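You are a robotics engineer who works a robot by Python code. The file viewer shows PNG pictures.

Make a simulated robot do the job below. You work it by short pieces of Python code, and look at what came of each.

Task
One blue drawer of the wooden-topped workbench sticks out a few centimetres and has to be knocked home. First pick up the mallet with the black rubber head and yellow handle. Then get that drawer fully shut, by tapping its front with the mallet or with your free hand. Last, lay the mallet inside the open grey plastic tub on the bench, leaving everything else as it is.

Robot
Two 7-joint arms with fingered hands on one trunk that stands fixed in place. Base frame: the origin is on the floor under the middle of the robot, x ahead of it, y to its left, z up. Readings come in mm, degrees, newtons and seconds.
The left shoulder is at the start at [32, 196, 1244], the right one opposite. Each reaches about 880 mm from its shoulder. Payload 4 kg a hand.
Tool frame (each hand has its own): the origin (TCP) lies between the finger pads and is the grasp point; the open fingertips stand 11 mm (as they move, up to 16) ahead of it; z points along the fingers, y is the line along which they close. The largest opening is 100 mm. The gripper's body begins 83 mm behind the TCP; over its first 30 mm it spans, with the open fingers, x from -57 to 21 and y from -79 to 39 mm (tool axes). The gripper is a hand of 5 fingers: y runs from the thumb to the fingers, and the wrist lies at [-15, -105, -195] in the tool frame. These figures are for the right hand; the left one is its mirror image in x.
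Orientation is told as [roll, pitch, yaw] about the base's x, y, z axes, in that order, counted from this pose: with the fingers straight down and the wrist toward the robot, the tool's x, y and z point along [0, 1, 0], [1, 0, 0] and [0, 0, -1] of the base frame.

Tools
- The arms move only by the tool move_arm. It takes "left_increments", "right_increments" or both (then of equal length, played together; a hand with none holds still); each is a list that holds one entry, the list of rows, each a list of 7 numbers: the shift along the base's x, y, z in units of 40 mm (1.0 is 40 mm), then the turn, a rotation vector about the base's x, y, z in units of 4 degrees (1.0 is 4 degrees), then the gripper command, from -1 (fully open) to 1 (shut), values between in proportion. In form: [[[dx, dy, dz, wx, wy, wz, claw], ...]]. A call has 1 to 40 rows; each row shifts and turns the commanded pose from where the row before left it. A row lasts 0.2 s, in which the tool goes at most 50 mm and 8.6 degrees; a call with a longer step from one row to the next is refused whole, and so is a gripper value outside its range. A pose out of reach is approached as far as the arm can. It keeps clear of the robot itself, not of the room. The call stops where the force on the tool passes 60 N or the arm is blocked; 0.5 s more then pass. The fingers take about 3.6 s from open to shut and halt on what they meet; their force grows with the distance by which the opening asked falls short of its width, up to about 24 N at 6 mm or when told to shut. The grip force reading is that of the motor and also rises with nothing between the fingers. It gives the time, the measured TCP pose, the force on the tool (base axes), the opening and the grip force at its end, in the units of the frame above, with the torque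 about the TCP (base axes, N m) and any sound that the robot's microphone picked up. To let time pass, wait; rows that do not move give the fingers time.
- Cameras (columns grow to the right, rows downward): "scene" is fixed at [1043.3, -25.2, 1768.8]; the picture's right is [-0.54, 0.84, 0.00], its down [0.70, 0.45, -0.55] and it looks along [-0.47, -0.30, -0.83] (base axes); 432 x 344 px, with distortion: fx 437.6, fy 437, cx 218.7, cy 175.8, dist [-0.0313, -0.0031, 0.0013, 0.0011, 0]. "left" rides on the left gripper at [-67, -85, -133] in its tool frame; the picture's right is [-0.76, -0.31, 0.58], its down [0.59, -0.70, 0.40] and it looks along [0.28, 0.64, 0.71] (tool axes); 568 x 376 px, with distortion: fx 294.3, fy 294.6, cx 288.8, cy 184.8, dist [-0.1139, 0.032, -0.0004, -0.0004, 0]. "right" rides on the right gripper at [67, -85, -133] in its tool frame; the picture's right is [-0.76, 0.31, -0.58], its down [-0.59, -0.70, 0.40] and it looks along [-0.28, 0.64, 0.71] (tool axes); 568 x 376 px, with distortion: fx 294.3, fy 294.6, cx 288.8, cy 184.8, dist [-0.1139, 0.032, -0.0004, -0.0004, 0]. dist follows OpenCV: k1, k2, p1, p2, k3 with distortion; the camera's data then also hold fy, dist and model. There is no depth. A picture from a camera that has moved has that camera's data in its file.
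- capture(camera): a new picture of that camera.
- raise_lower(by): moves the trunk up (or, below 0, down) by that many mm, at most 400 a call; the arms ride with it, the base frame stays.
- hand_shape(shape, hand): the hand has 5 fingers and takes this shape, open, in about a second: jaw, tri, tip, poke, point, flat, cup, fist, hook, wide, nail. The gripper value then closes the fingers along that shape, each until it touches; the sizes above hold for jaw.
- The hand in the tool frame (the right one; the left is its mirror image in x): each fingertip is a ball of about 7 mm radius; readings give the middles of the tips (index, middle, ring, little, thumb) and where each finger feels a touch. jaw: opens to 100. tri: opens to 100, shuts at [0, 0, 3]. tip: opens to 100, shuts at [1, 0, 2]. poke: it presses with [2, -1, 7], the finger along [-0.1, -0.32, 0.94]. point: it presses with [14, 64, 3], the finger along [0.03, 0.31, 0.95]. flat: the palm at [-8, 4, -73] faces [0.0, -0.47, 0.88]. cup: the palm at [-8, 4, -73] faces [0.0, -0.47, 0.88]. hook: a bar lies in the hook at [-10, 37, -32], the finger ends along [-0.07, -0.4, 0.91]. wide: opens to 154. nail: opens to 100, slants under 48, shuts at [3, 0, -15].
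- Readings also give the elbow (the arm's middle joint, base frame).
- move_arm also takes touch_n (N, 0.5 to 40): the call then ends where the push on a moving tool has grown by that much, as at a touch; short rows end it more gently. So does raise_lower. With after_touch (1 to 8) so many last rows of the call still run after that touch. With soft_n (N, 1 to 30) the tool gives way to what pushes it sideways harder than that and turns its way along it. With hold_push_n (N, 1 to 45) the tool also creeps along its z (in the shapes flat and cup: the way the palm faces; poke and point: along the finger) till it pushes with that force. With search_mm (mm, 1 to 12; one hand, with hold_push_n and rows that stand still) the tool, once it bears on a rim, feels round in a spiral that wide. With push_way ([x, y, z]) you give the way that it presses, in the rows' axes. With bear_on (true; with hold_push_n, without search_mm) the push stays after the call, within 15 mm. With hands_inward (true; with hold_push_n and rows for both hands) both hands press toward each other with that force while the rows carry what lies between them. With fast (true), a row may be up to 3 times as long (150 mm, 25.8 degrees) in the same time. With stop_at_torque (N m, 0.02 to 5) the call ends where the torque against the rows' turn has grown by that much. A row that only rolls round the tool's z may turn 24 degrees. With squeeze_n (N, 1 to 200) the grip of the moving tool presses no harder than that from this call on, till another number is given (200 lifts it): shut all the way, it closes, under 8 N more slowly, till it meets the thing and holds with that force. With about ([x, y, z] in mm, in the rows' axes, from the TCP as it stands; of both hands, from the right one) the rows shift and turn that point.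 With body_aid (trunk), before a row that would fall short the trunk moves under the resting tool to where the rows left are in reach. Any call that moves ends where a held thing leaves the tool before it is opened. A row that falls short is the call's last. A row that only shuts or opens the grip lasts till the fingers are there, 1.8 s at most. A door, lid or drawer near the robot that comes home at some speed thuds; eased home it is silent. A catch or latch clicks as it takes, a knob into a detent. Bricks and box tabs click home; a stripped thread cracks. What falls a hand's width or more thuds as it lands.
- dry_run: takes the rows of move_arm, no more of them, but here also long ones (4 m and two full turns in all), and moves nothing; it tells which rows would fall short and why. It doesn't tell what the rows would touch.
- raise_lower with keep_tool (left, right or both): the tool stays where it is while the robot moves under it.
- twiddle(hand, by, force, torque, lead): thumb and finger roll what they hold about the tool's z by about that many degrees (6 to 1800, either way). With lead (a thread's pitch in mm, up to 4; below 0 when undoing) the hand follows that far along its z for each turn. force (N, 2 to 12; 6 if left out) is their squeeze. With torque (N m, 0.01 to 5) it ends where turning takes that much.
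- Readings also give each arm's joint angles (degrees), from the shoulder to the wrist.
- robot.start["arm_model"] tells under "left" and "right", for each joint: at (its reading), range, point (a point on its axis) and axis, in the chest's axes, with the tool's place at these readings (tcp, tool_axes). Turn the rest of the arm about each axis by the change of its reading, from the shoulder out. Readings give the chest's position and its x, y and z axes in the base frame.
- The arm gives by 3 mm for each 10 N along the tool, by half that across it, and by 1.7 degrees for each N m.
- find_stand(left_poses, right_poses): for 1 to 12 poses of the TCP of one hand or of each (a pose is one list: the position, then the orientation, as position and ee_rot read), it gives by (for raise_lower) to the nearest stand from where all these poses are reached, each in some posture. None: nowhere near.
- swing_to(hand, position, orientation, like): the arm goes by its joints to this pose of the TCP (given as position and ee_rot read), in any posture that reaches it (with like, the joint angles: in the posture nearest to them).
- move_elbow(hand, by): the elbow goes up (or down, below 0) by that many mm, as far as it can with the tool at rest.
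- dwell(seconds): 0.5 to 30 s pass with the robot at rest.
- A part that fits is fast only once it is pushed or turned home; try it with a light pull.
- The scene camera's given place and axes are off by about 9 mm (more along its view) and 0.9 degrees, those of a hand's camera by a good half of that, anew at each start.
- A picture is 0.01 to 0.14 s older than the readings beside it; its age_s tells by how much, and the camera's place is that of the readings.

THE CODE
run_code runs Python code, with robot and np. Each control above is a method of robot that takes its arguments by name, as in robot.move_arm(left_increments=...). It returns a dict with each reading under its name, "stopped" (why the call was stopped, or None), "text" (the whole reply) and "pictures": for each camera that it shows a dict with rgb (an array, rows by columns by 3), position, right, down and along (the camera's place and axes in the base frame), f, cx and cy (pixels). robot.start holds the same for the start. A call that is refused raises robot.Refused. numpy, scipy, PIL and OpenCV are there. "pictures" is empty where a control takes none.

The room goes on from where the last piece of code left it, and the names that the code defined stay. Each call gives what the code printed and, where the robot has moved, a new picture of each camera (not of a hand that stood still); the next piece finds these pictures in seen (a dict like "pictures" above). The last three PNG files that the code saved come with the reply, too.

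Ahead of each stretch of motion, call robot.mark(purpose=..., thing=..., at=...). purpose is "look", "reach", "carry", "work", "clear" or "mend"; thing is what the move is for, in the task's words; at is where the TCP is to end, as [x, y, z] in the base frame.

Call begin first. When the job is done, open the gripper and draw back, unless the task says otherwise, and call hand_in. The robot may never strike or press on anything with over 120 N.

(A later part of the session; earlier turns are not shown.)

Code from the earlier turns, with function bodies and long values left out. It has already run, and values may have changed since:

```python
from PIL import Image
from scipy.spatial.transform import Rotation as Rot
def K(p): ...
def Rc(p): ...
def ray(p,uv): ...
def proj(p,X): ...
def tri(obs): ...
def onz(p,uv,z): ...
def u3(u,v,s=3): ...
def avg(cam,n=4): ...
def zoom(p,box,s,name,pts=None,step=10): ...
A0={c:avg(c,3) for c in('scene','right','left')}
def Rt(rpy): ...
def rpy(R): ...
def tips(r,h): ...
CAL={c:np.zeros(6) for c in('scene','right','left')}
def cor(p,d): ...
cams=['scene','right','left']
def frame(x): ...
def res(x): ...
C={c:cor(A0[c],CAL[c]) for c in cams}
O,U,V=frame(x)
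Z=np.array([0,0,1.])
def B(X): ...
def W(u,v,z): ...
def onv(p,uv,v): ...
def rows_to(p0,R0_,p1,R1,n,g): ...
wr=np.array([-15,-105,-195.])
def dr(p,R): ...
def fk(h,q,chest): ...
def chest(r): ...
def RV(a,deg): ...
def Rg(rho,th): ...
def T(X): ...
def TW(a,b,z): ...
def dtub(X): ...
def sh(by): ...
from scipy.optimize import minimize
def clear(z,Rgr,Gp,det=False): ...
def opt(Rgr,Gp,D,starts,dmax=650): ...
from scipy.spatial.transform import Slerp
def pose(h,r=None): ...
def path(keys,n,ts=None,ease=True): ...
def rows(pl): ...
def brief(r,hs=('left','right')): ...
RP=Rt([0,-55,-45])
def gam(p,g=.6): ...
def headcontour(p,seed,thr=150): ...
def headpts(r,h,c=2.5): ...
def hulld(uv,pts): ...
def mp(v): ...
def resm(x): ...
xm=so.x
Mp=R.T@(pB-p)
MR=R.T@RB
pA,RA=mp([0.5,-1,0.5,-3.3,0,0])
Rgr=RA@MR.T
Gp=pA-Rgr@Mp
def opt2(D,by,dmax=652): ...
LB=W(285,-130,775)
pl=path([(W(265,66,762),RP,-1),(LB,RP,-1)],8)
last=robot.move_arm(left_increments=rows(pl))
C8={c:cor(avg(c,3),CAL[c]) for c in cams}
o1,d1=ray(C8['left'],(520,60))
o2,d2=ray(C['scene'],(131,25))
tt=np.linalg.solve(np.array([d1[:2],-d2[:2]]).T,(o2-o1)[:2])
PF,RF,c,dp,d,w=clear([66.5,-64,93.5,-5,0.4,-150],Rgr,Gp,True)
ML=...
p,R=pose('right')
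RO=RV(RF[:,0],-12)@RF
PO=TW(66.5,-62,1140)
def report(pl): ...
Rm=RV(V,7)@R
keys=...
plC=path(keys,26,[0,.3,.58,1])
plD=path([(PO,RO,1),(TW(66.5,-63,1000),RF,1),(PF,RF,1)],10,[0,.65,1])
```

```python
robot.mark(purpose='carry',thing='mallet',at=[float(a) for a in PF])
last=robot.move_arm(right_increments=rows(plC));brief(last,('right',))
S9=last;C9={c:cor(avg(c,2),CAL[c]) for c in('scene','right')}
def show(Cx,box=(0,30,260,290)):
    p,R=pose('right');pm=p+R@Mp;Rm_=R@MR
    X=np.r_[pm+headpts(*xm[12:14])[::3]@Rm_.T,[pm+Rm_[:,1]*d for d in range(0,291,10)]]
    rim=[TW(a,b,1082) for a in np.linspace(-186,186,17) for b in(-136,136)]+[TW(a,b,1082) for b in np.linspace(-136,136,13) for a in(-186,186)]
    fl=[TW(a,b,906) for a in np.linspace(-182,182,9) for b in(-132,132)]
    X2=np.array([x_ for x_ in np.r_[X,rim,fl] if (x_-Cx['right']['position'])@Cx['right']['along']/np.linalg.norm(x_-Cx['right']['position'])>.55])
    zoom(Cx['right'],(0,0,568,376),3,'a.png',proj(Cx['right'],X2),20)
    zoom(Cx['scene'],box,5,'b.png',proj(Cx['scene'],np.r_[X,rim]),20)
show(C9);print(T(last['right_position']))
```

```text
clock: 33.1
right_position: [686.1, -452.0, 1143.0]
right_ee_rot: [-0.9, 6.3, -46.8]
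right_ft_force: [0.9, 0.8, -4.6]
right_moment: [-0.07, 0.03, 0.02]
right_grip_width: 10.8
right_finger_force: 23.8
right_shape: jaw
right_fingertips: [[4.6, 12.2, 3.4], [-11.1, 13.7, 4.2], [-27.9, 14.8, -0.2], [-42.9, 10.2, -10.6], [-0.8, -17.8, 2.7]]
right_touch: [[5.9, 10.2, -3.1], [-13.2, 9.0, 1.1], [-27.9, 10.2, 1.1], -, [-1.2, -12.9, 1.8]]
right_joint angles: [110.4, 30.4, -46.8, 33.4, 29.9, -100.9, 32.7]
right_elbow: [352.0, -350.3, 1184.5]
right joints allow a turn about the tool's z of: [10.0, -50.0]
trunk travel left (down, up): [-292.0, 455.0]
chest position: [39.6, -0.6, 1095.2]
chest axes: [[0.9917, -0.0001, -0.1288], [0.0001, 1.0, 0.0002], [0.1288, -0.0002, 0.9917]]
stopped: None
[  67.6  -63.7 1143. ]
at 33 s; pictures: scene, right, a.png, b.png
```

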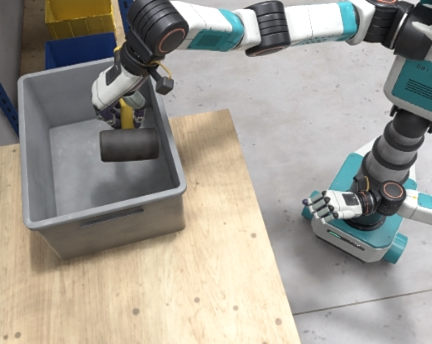

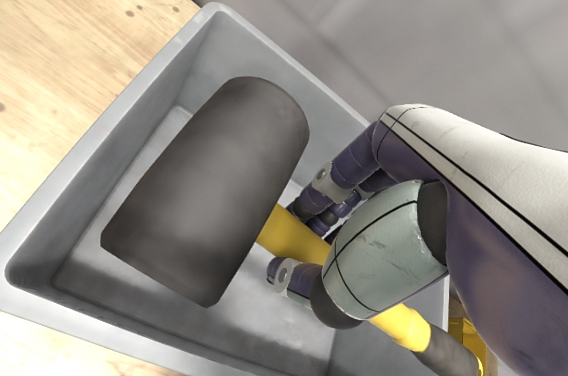

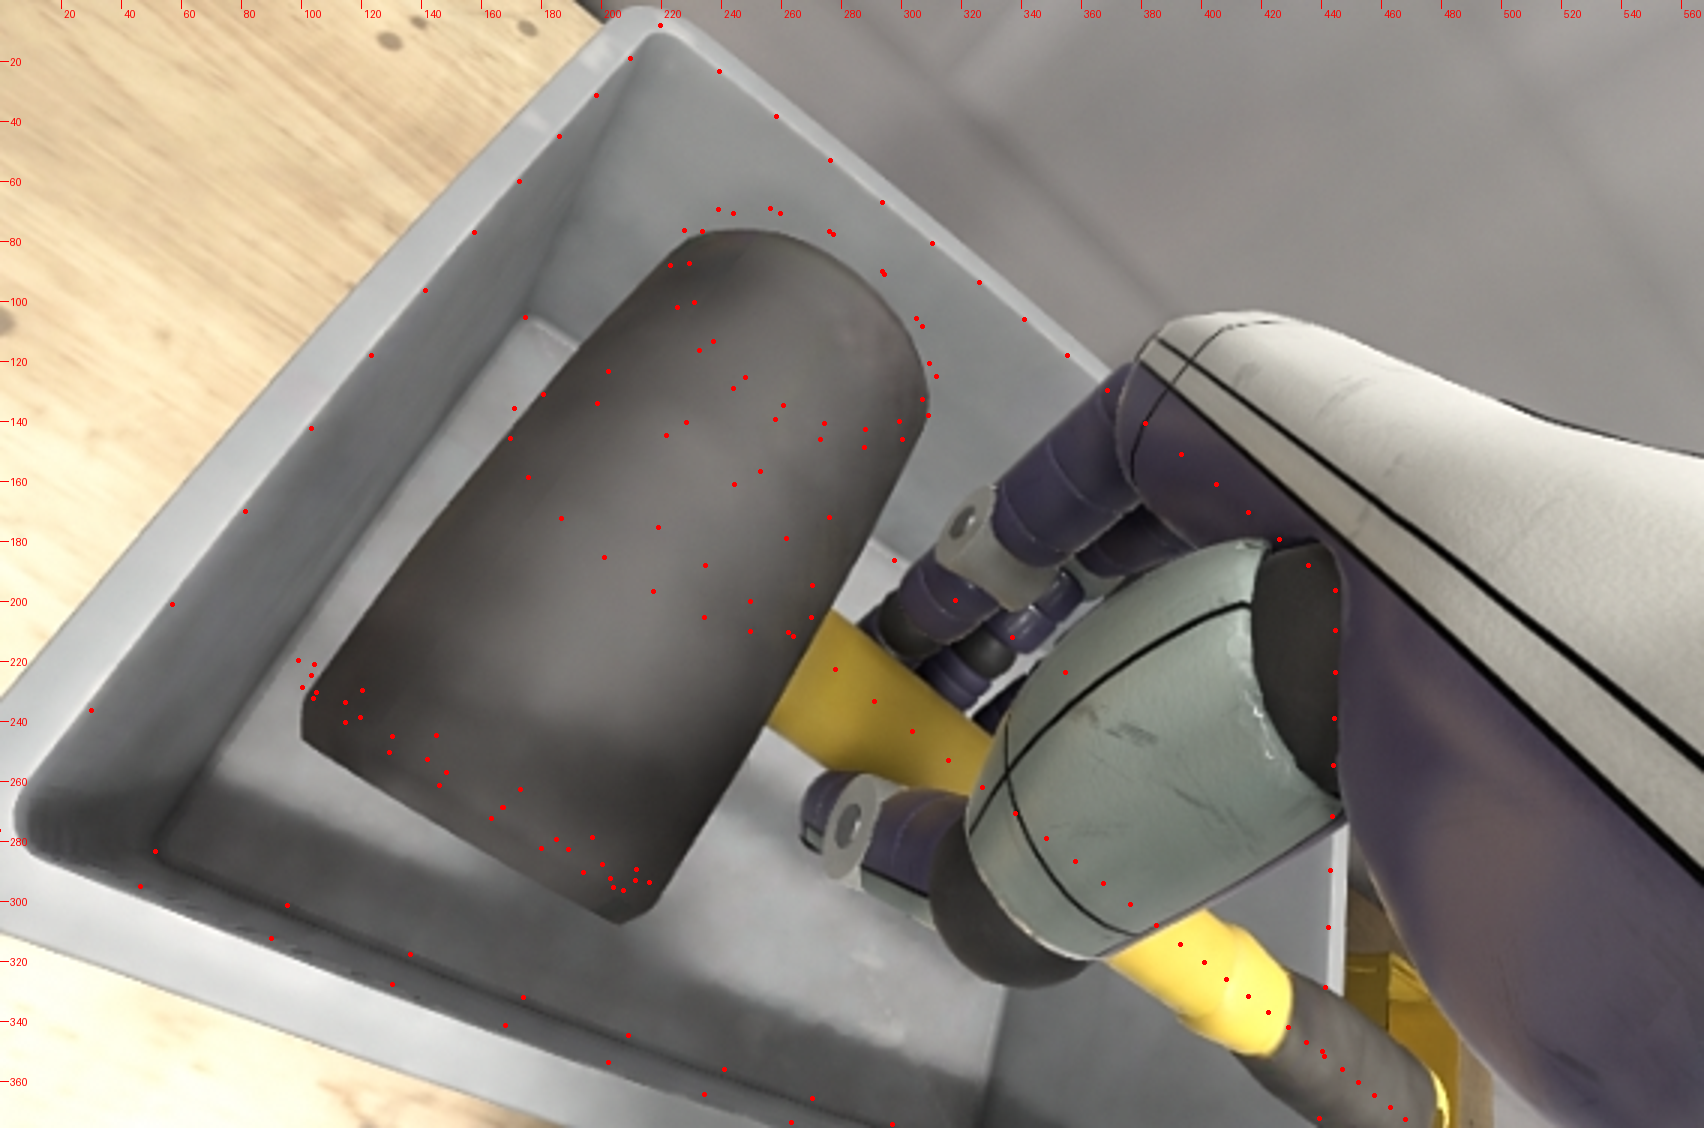

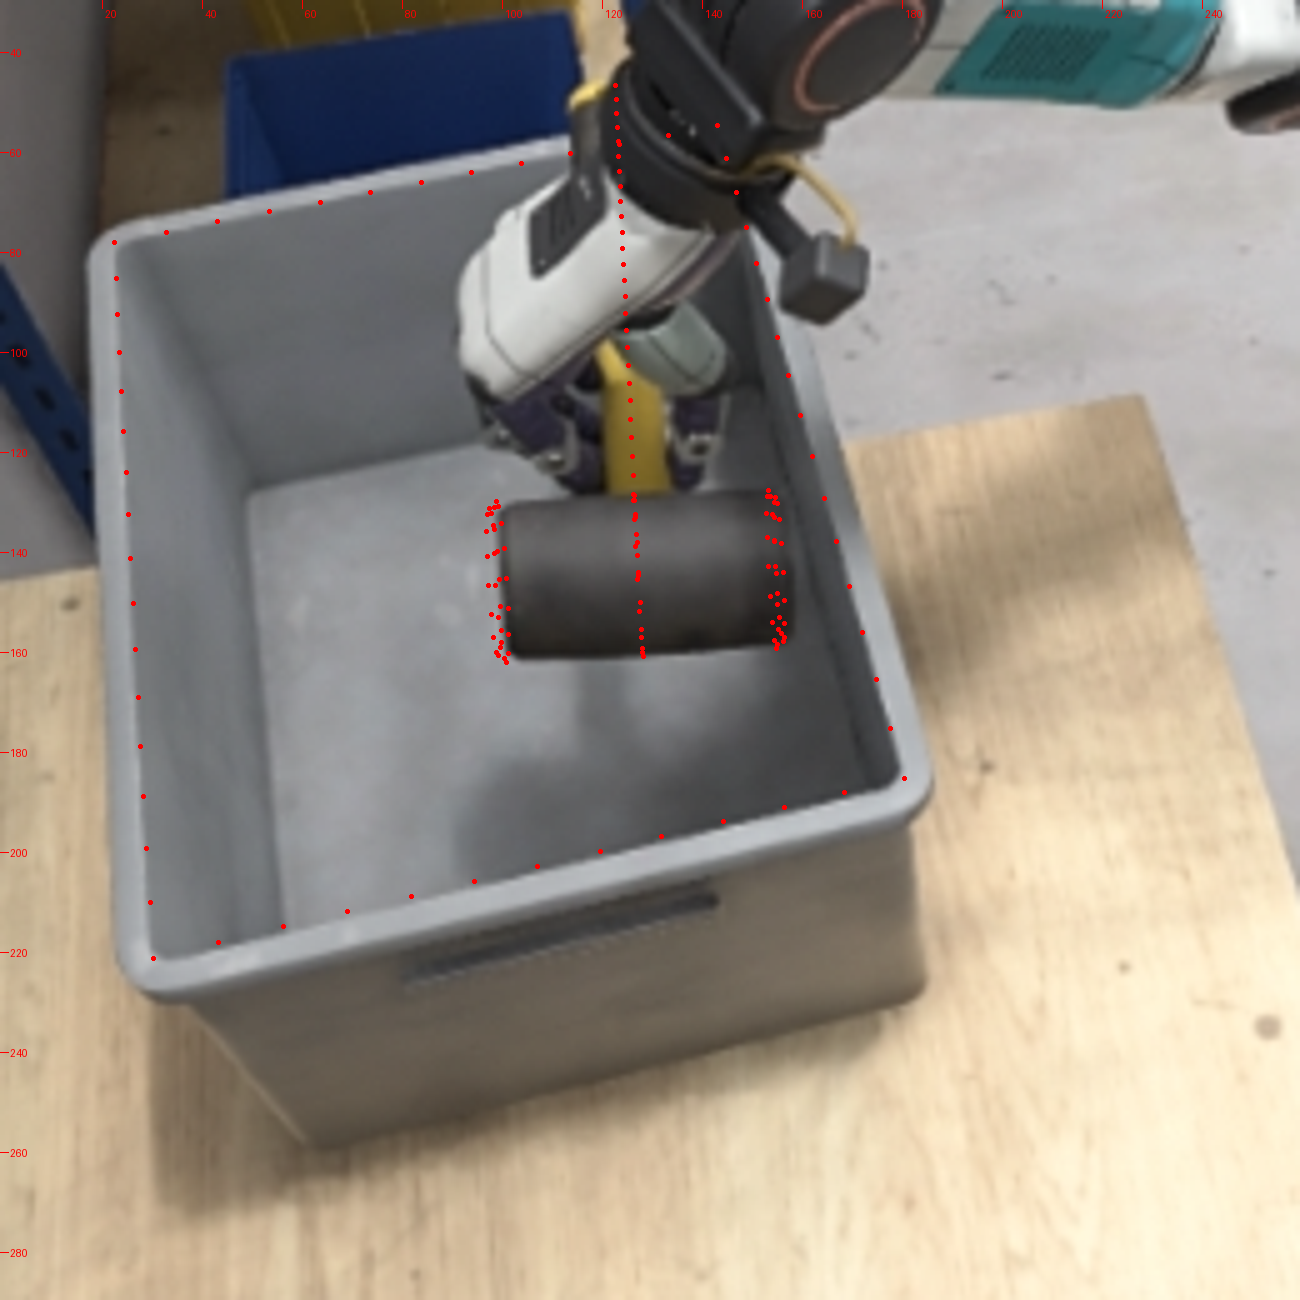

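```python
PF=TW(66,-61,PF[2])
robot.mark(purpose='carry',thing='mallet',at=[float(a) for a in PF])
p,R=pose('right')
pl=path([(p,R,1),(TW(66,-61,968),RF,1)],12)
print(robot.dry_run(right_increments=rows(pl))['text'].split('\n')[0])
last=robot.move_arm(right_increments=rows(pl));brief(last,('right',))
S10=last;C10={c:cor(avg(c,2),CAL[c]) for c in cams}
show(C10);print(T(last['right_position']))
_,_,pts,axs=fk('right',last['right_joint angles'],chest(last));print(T(pts[3:]),axs[5]*100)
zoom(C10['left'],(180,0,480,130),4,'c.png',None,20)
```

```text
every row is in reach
clock: 35.9
right_position: [686.6, -456.7, 967.8]
right_ee_rot: [-0.8, 17.9, -46.7]
right_ft_force: [-0.4, -0.1, -4.7]
right_moment: [-0.05, 0.03, 0.02]
right_grip_width: 12.5
right_finger_force: 24.2
right_shape: jaw
right_fingertips: [[8.0, 15.0, 4.6], [-11.1, 14.7, 4.2], [-28.7, 16.1, 0.3], [-42.9, 10.2, -10.6], [2.7, -16.5, 1.9]]
right_touch: [[8.6, 12.6, -1.8], [-11.6, 11.6, 0.7], [-27.9, 10.7, 0.4], -, [1.1, -10.9, 0.7]]
right_joint angles: [92.6, 34.9, -43.7, 37.3, 38.2, -96.6, 36.3]
right_elbow: [354.5, -374.1, 1091.1]
right joints allow a turn about the tool's z of: [20.0, -50.0]
trunk travel left (down, up): [-292.0, 455.0]
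chest position: [40.7, -0.6, 1094.3]
chest axes: [[0.9916, 0.0, -0.1293], [0.0001, 1.0, 0.0004], [0.1293, -0.0004, 0.9916]]
stopped: None
[ 64.3 -60.3 967.8]
[[ -92.9 -363.9 1089.2]
 [ -55.4 -266.7 1108. ]
 [  57.4 -100.5 1185.9]
 [  55.   -82.7 1134. ]] [-19.6 -95.9  20.4]
at 36 s; pictures: scene, right, a.png, b.png, c.png
```

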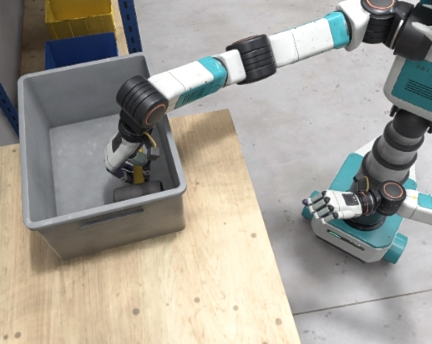

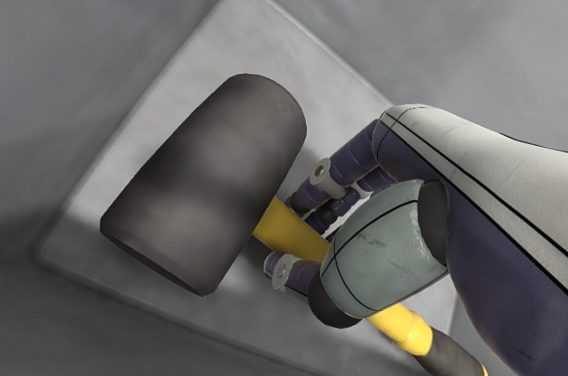

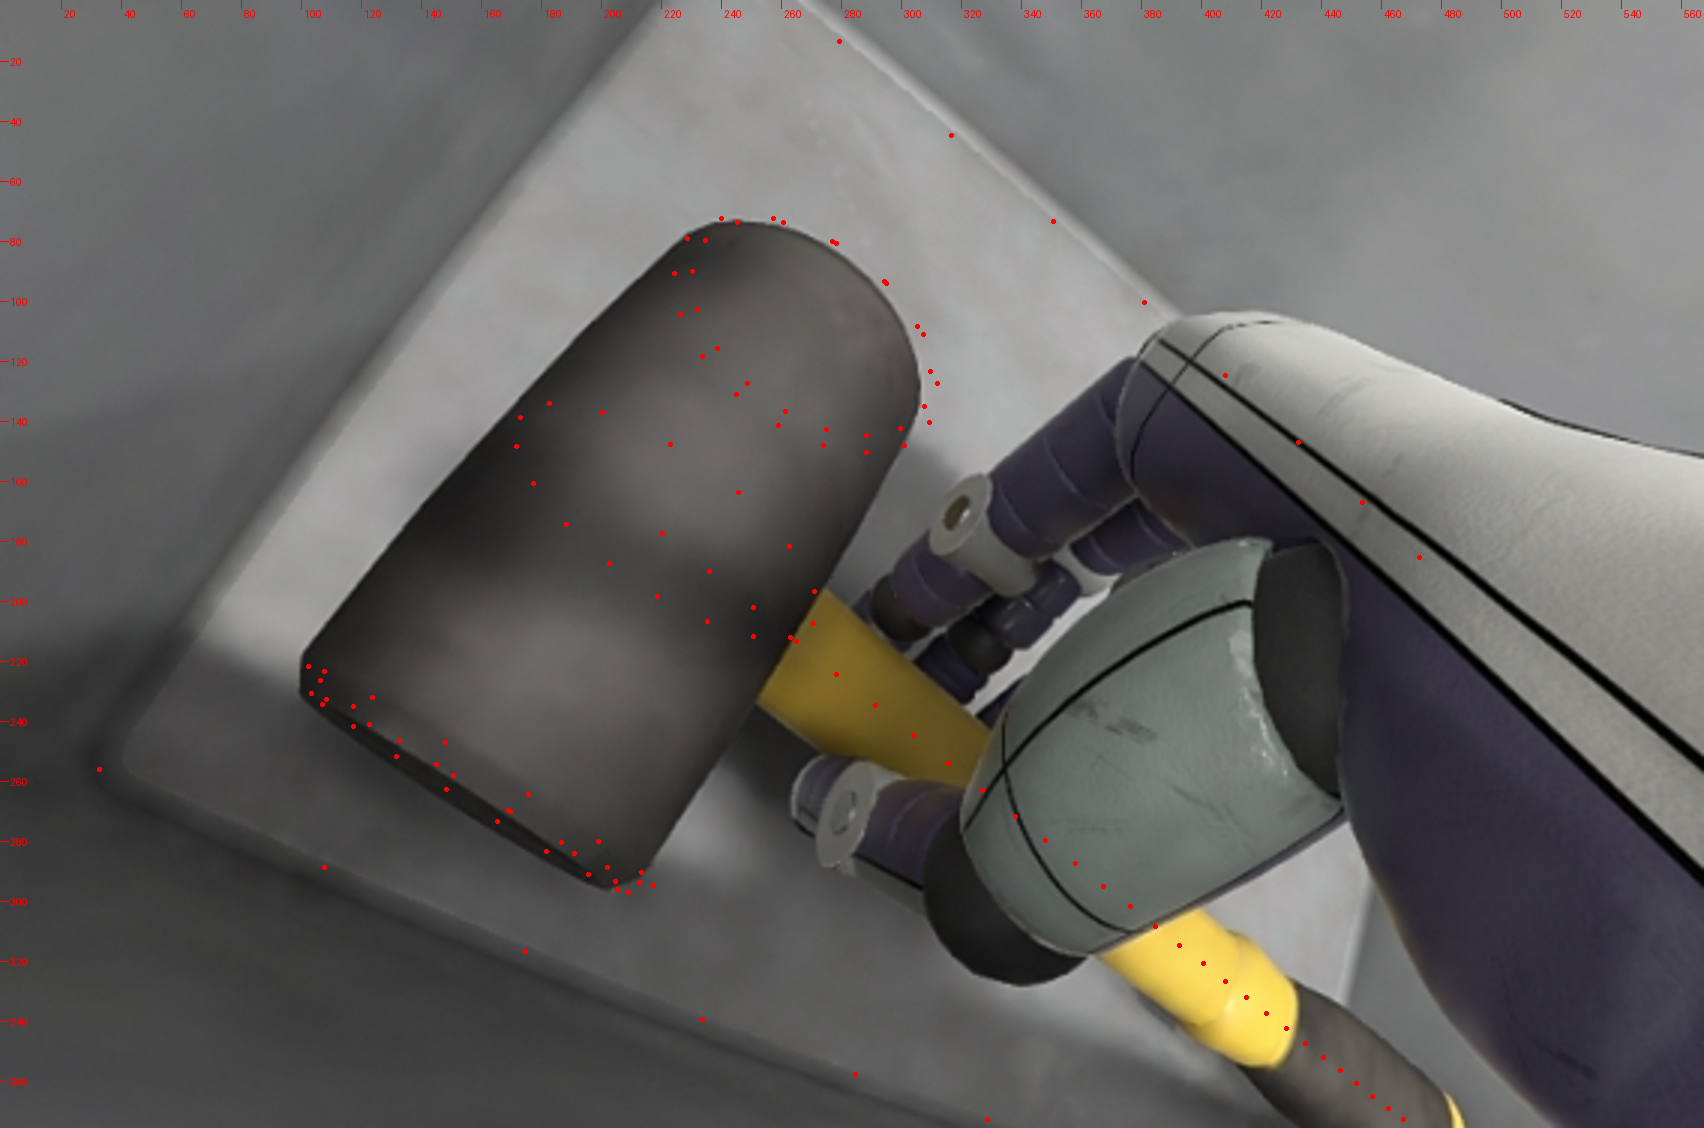

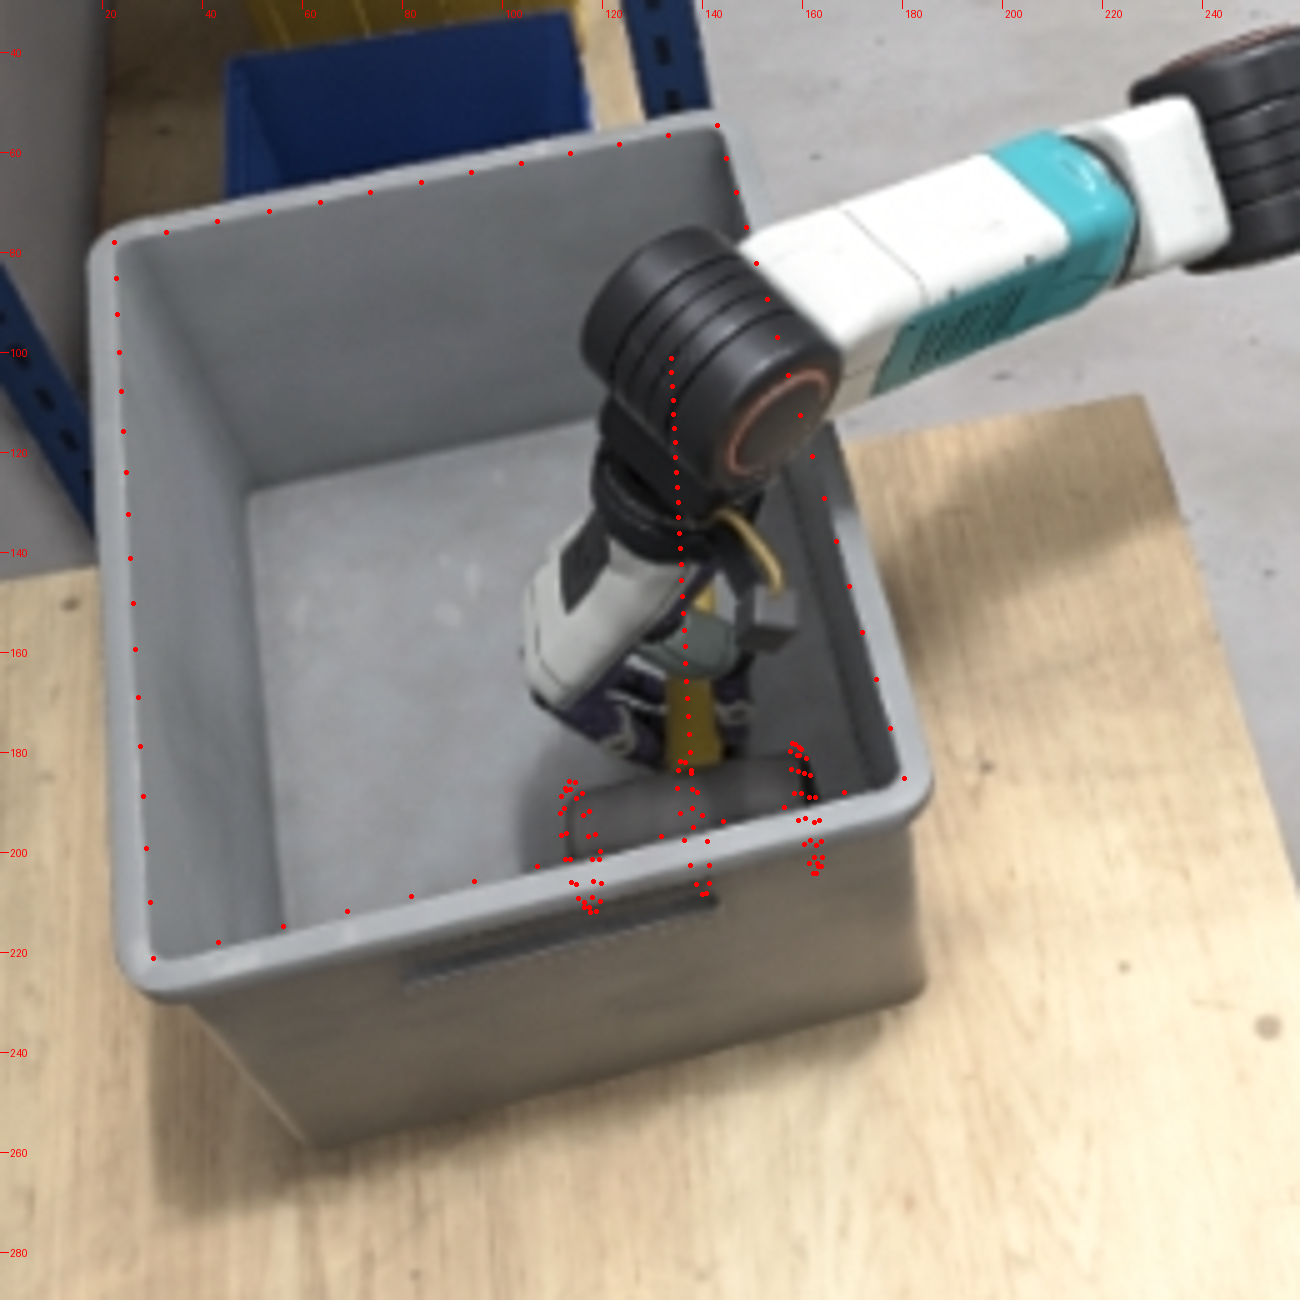

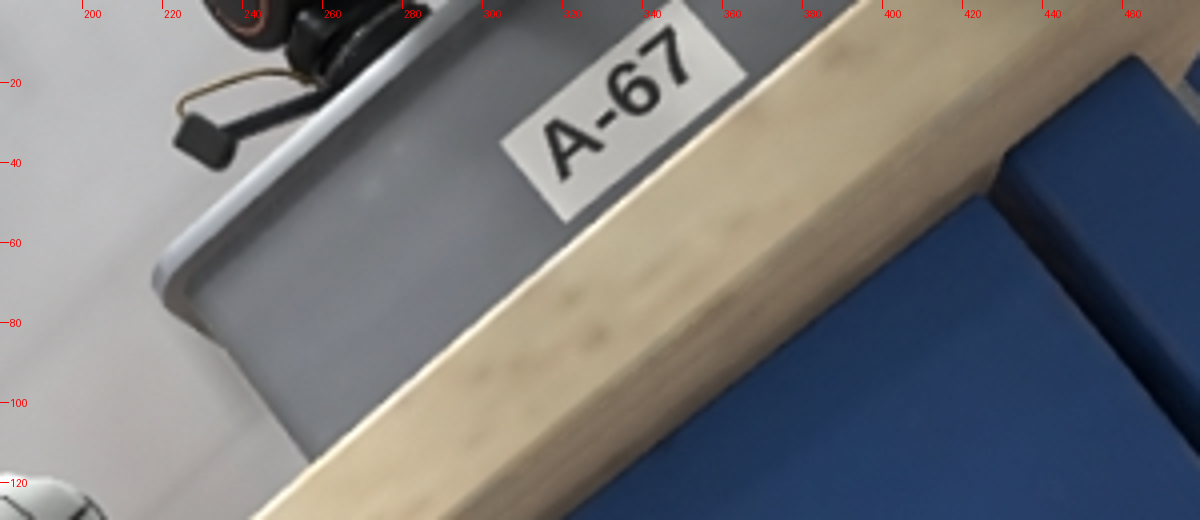

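```python
robot.mark(purpose='carry',thing='mallet',at=[float(a) for a in PF])
last=robot.move_elbow(hand='right',by=60);brief(last,('right',))
def armclear():
    _,_,pts,axs=fk('right',last['right_joint angles'],chest(last))
    fa=pts[5]+np.outer(np.linspace(0,1,41),pts[4]-pts[5]);print(T(pts[3:6]),'axis to rim',dtub(fa).min())
armclear();print(T(last['right_position']))
```

```text
clock: 37.7
right_position: [686.3, -457.0, 967.9]
right_ee_rot: [-0.9, 17.9, -46.7]
right_ft_force: [0.3, 0.8, -5.4]
right_moment: [-0.01, 0.06, 0.01]
right_grip_width: 12.7
right_finger_force: 24.3
right_shape: jaw
right_fingertips: [[8.0, 15.0, 4.6], [-11.1, 14.7, 4.2], [-28.1, 16.0, -0.1], [-42.9, 10.2, -10.6], [1.3, -16.3, 1.4]]
right_touch: [[8.3, 12.5, -1.7], [-11.0, 11.0, -0.1], [-27.3, 11.3, 1.5], -, [1.2, -11.1, 1.4]]
right_joint angles: [108.9, 39.4, -98.8, 37.0, 82.8, -83.2, 43.7]
right_elbow: [338.2, -390.6, 1150.3]
trunk travel left (down, up): [-292.0, 455.0]
chest position: [39.2, -0.2, 1097.6]
chest axes: [[0.9919, 0.0, -0.1272], [0.0001, 1.0, 0.0003], [0.1272, -0.0003, 0.9919]]
stopped: None
[[-115.1 -366.3 1147.9]
 [ -76.5 -268.9 1162.5]
 [  56.3 -100.8 1186.1]] axis to rim 95.27771568857486
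[ 63.9 -60.3 967.9]
at 38 s; pictures: scene
```

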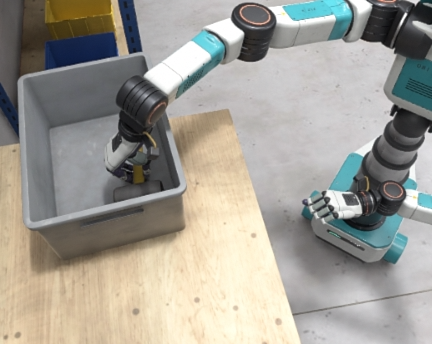

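```python
p,R=pose('right')
robot.mark(purpose='carry',thing='mallet',at=[float(a) for a in TW(66,-60,926)])
pl=path([(p,R,1),(TW(66,-60,936),RF,1)],7,ease=False)+path([(TW(66,-60,936),RF,1),(TW(66,-60,920),RF,1)],8,ease=False)[1:]
last=robot.move_arm(right_increments=rows(pl),touch_n=4);brief(last,('right',))
armclear();print(T(last['right_position']),T(tips(last,'right')))
```

```text
clock: 40.9
right_position: [687.7, -454.9, 926.6]
right_ee_rot: [-0.9, 18.6, -46.6]
right_ft_force: [-1.0, -0.6, -2.4]
right_moment: [-0.03, 0.0, 0.04]
right_grip_width: 11.4
right_finger_force: 24.9
right_shape: jaw
right_fingertips: [[4.8, 12.8, 3.4], [-10.9, 13.1, 4.2], [-27.7, 15.1, -0.5], [-42.9, 10.2, -10.6], [-1.0, -16.1, 2.5]]
right_touch: [[5.0, 9.7, -2.6], [-9.9, 7.7, 0.9], [-28.0, 9.7, 0.5], -, [-1.8, -13.3, 2.0]]
right_joint angles: [104.8, 40.3, -97.6, 38.7, 82.0, -80.2, 45.2]
right_elbow: [335.6, -393.6, 1125.3]
right joints allow a turn about the tool's z of: [20.0, -50.0]
trunk travel left (down, up): [-294.0, 453.0]
chest position: [39.1, -0.1, 1097.5]
chest axes: [[0.9919, 0.0, -0.1271], [0.0001, 1.0, 0.0002], [0.1271, -0.0003, 0.9919]]
stopped in row 14 (right hand): the force on the tool changed by as much as was asked; the commanded pose now lies on the row's line, as far along as the tool got
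stopped: stopped in row 14 (right hand): the force on the tool changed by as much as was asked; the commanded pose now lies on the row's line, as far along as the tool got
[[-118.4 -363.6 1128. ]
 [ -77.9 -266.2 1135.9]
 [  58.2  -99.4 1146.3]] axis to rim 60.020885874700426
[ 66.4 -60.6 926.6] [[ 70.1 -49.2 919.2]
 [ 54.4 -50.6 918.6]
 [ 37.5 -48.7 922.7]
 [ 22.6 -51.5 934. ]
 [ 66.9 -76.7 929.4]]
at 41 s; pictures: scene, right
```

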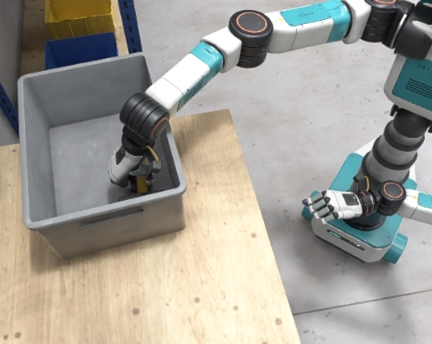

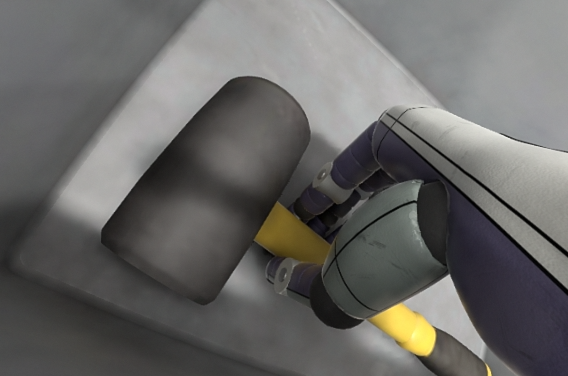

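```python
OUT=W(170,40,1150)
robot.mark(purpose='clear',thing='mallet',at=[float(a) for a in OUT])
last=robot.move_arm(right_increments=[[[0,0,0,0,0,0,0.1]]]);brief(last,('right',));print(T(tips(last,'right')))
p,R=pose('right')
RE=RV(RF[:,0],-20)@RF
plO=path([(p,R,.1),(TW(66,-61,1000),RF,0),(TW(64,-66,1120),RO,-.3),(TW(52,-140,1150),RV(RF[:,0],-16)@RF,-.65),(OUT,RE,-1)],20,[0,.22,.52,.73,1])
for p_,R_,g in plO:
    hw=7+25*(1-g);tp_=p_+np.array([[0,-hw,3],[0,-hw-12,-25],[6,hw,3],[-28,hw,0]])@R_.T
    print(T(p_),round(g,2),'tips',(dtub(tp_).min()-9).round(),'cam',(dtub(p_+R_@[74,-101,-151])-18).round(),np.linalg.norm(p_+R_@wr-sh(-150)).round())
print(robot.dry_run(right_increments=rows(plO))['text'])
```

```text
clock: 42.7
right_position: [687.7, -455.1, 926.9]
right_ee_rot: [-0.8, 18.6, -46.6]
right_ft_force: [-0.1, 0.2, 0.2]
right_mean force: [-0.09, 0.04, -1.06]
right_moment: [-0.01, -0.01, 0.0]
right_grip_width: 45.5
right_finger_force: 0.0
right_shape: jaw
right_fingertips: [[5.6, 28.3, 3.9], [-10.8, 30.5, 3.7], [-27.3, 29.5, -0.3], [-41.8, 31.7, -11.8], [0.9, -30.9, 3.6]]
right_joint angles: [104.8, 40.5, -97.5, 39.1, 82.0, -80.1, 45.4]
right_elbow: [335.1, -394.1, 1126.5]
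right joints allow a turn about the tool's z of: [20.0, -50.0]
trunk travel left (down, up): [-294.0, 453.0]
chest position: [38.9, -0.0, 1097.5]
chest axes: [[0.9919, 0.0, -0.127], [0.0001, 1.0, 0.0001], [0.127, -0.0001, 0.9919]]
stopped: None
[[ 69.3 -34.5 914.1]
 [ 52.8 -33.9 913.8]
 [ 36.4 -35.1 918.1]
 [ 21.6 -30.7 928.5]
 [ 70.1 -90.7 933.3]]
[ 66.3 -60.5 926.9] 0.1 tips 34.0 cam 21.0 644.0
[ 66.3 -60.5 934.4] 0.09 tips 34.0 cam 25.0 644.0
[ 66.3 -60.5 944.6] 0.07 tips 34.0 cam 31.0 645.0
[ 66.2 -60.6 957.4] 0.06 tips 33.0 cam 41.0 646.0
[ 66.1 -60.7 972.8] 0.04 tips 32.0 cam 54.0 648.0
[ 66.1 -60.9 990.6] 0.01 tips 32.0 cam 70.0 650.0
[  65.9  -61.1 1011.4] -0.03 tips 30.0 cam 87.0 650.0
[  65.7  -61.6 1037.5] -0.09 tips 26.0 cam 109.0 647.0
[  65.4  -62.4 1066.4] -0.15 tips 27.0 cam 134.0 645.0
[  64.9  -63.6 1093.9] -0.22 tips 28.0 cam 158.0 643.0
[  64.3  -65.4 1115.4] -0.28 tips 37.0 cam 175.0 640.0
[  62.7  -72.5 1129.2] -0.37 tips 43.0 cam 187.0 632.0
[  58.9  -94.6 1141. ] -0.48 tips 49.0 cam 198.0 613.0
[  54.5 -122.8 1148.5] -0.58 tips 59.0 cam 210.0 586.0
[  50.8 -148.6 1150. ] -0.68 tips 63.0 cam 219.0 561.0
[  47.7 -173.8 1150. ] -0.75 tips 55.0 cam 229.0 537.0
[  45. -199. 1150.] -0.82 tips 55.0 cam 241.0 513.0
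[  42.6 -223.2 1150. ] -0.87 tips 58.0 cam 256.0 491.0
[  40.6 -245.1 1150. ] -0.93 tips 67.0 cam 270.0 472.0
[  39.  -263.9 1150. ] -0.97 tips 78.0 cam 283.0 456.0
[  37.7 -278.4 1150. ] -1.0 tips 88.0 cam 293.0 443.0
every row is in reach
right fingertips at the last pose, as now bent (base frame): [[529.0, -350.0, 1147.0], [517.0, -363.0, 1147.0], [506.0, -373.0, 1151.0], [496.0, -385.0, 1164.0], [483.0, -311.0, 1146.0]]
at 43 s; pictures: scene, right
```

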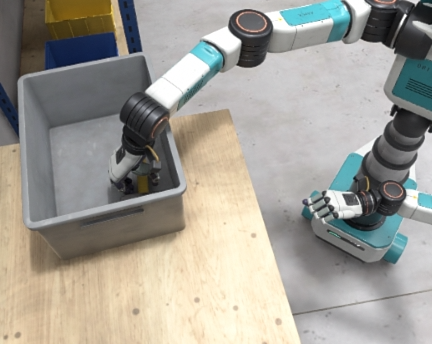

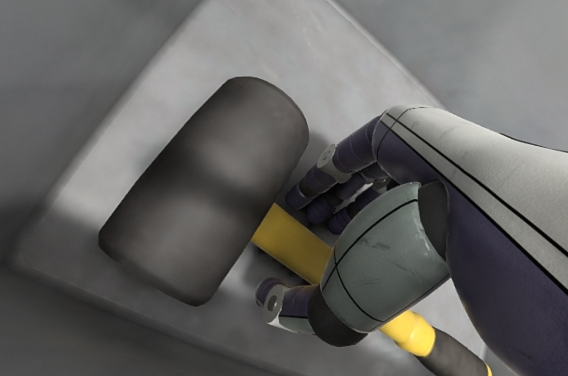

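```python
robot.mark(purpose='clear',thing='mallet',at=[float(a) for a in OUT])
last=robot.move_arm(right_increments=rows(plO));brief(last)
CE={c:cor(avg(c,3),CAL[c]) for c in cams}
im=np.concatenate([A0['scene']['rgb'][:, :320],CE['scene']['rgb'][:, :320]],1);Image.fromarray(im).resize((1600,860),Image.BICUBIC).save('a.png')
zoom(gam(CE['left'],.7),(0,0,568,376),3,'b.png',proj(CE['left'],[W(101.4,56,738.6),W(101.4,-2,738.6)]),20)
```

```text
clock: 47.2
left_position: [463.8, -131.7, 775.1]
left_ee_rot: [-0.2, -55.1, -44.7]
left_ft_force: [-0.1, -1.0, 0.4]
left_moment: [-0.02, 0.01, -0.02]
left_grip_width: 0.2
left_finger_force: 0.0
left_shape: fist
left_fingertips: [[-3.3, -15.5, -42.9], [10.1, -18.9, -45.4], [22.7, -22.1, -48.8], [34.0, -18.7, -55.1], [-20.6, 17.4, -21.9]]
left_joint angles: [38.9, 29.4, -78.3, 110.9, -58.9, -31.5, 95.5]
left_elbow: [226.7, 339.0, 831.3]
right_position: [504.4, -333.2, 1147.7]
right_ee_rot: [-0.8, -1.9, -46.9]
right_ft_force: [0.3, 0.5, -0.3]
right_moment: [-0.02, 0.03, 0.0]
right_grip_width: 99.7
right_finger_force: 0.1
right_shape: jaw
right_fingertips: [[7.6, 56.0, 0.1], [-11.9, 55.9, 4.1], [-28.3, 57.7, 0.2], [-43.2, 53.1, -21.3], [-0.2, -57.9, 3.3]]
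right_joint angles: [141.9, 58.6, -103.2, 107.2, 78.8, -108.4, 84.2]
right_elbow: [210.1, -472.4, 1232.6]
right joints allow a turn about the tool's z of: [70.0, -160.0]
trunk travel left (down, up): [-294.0, 453.0]
chest position: [39.1, 0.1, 1097.5]
chest axes: [[0.9919, 0.0, -0.1271], [0.0, 1.0, 0.0], [0.1271, 0.0, 0.9919]]
stopped: None
at 47 s; pictures: scene, right, a.png, b.png
```

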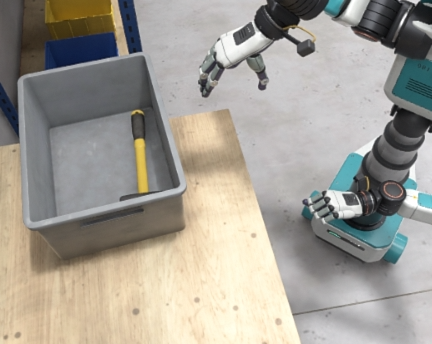

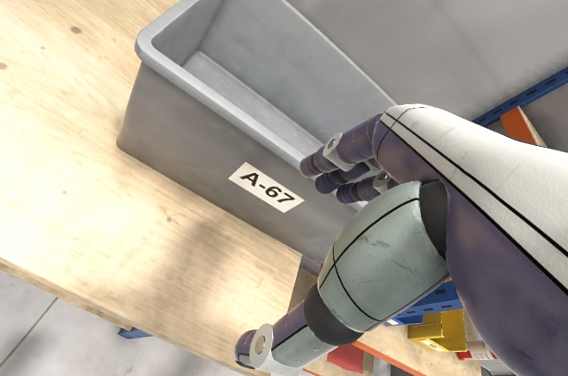

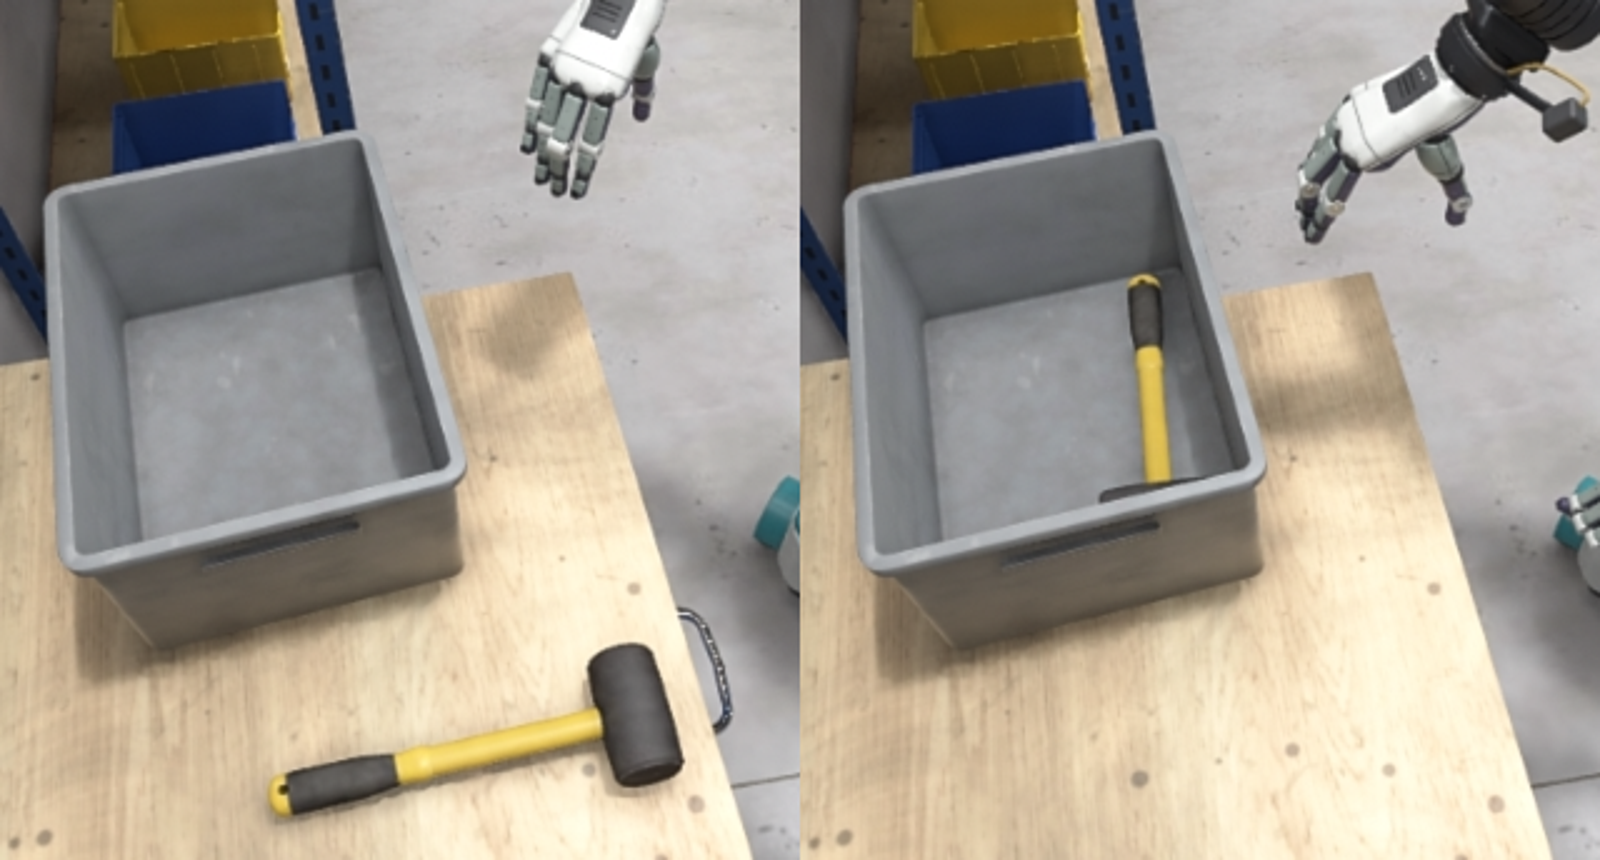

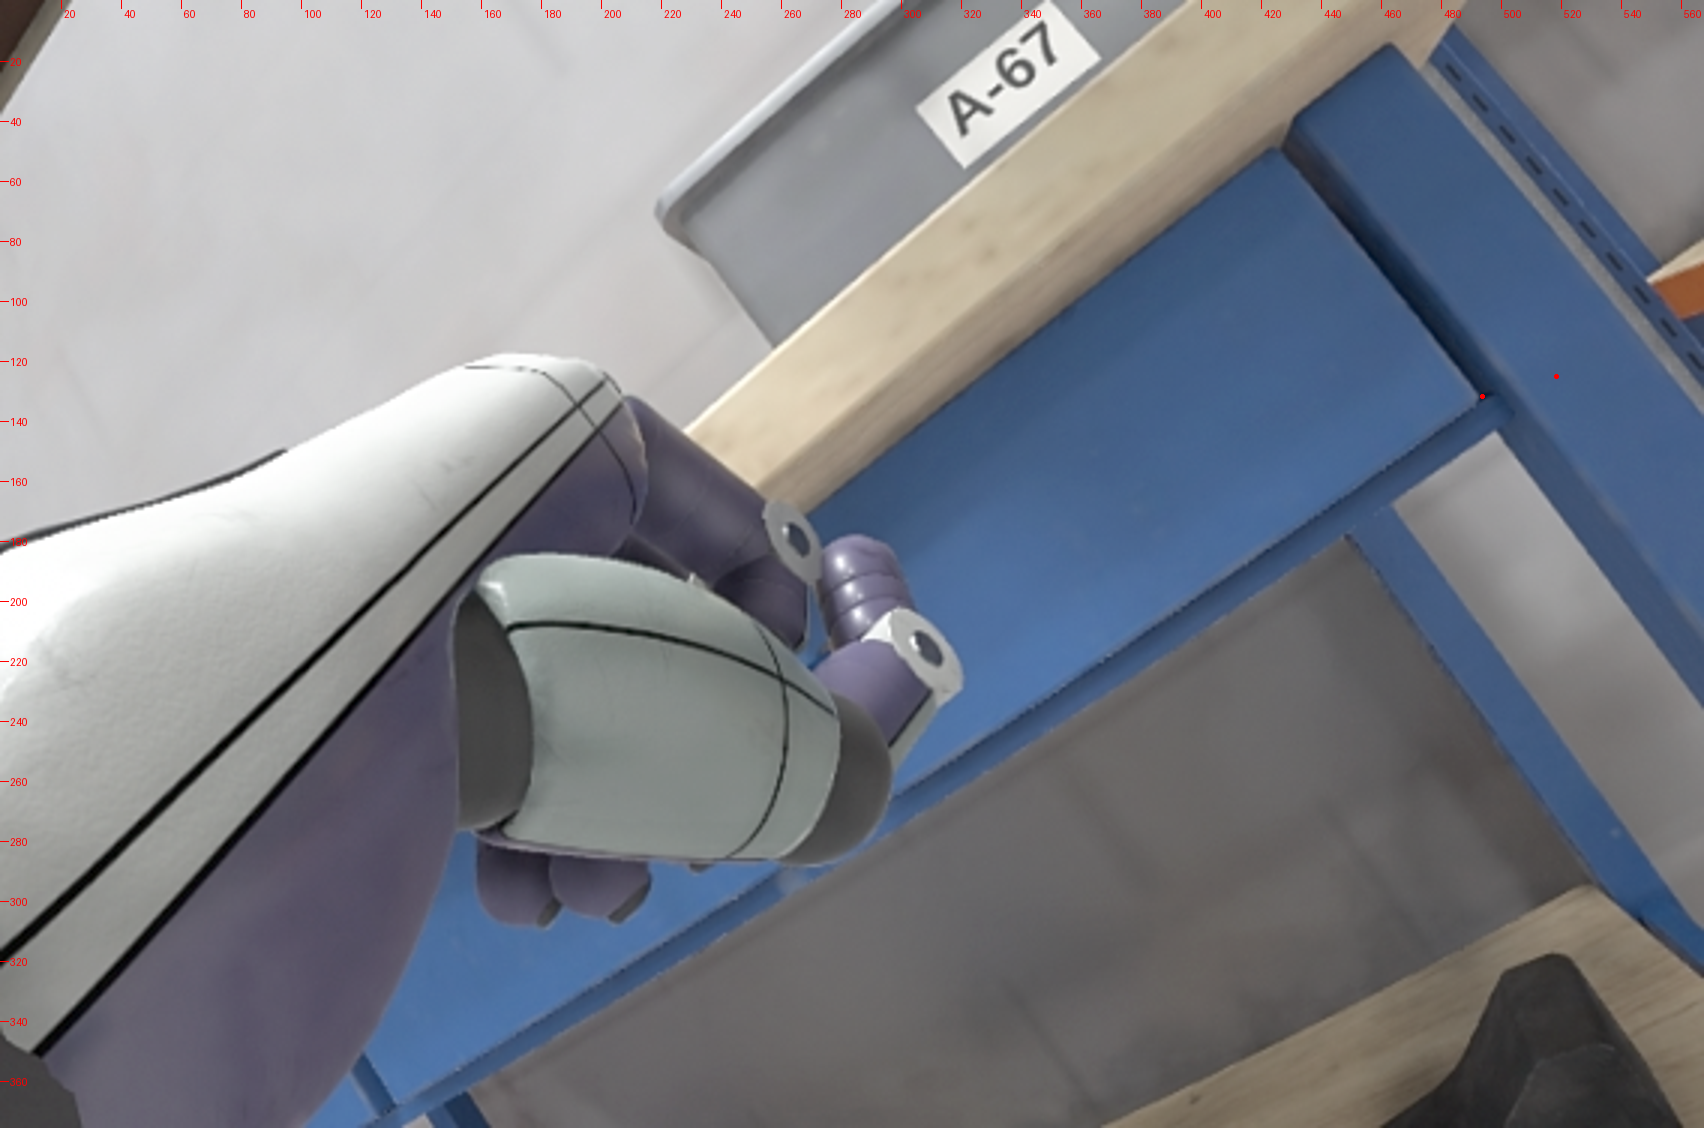

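```python
robot.mark(purpose='clear',thing='blue drawer',at=[float(a) for a in last['left_position']])
last=robot.hand_shape(shape='jaw',hand='left');brief(last,('left',))
```

```text
clock: 48.1
left_position: [463.8, -131.7, 775.2]
left_ee_rot: [-0.2, -55.1, -44.7]
left_ft_force: [-0.1, -0.6, 1.0]
left_moment: [0.04, 0.0, -0.01]
left_grip_width: 88.9
left_finger_force: 0.0
left_shape: jaw
left_fingertips: [[-5.7, 49.3, 2.4], [10.9, 50.2, 4.8], [28.6, 50.0, 2.5], [44.4, 42.6, -16.5], [-3.0, -55.0, 2.0]]
left_joint angles: [38.9, 29.4, -78.3, 110.9, -58.9, -31.5, 95.5]
left_elbow: [226.9, 340.7, 831.1]
trunk travel left (down, up): [-294.0, 453.0]
chest position: [38.9, -0.0, 1097.6]
chest axes: [[0.9919, 0.0, -0.1269], [0.0, 1.0, 0.0001], [0.1269, -0.0001, 0.9919]]
stopped: None
at 48 s; pictures: scene, left
```

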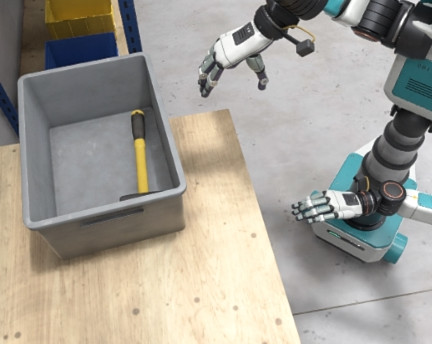

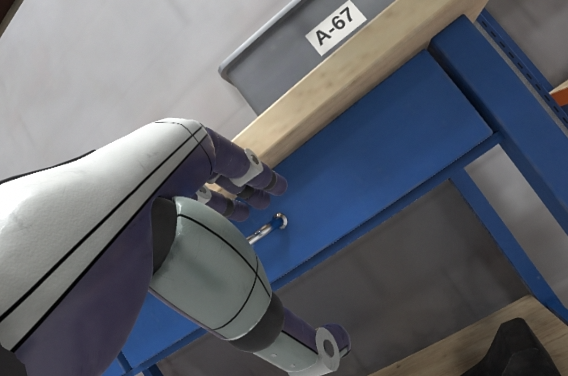

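Request:
hand_in()

```text
Handed in.
```

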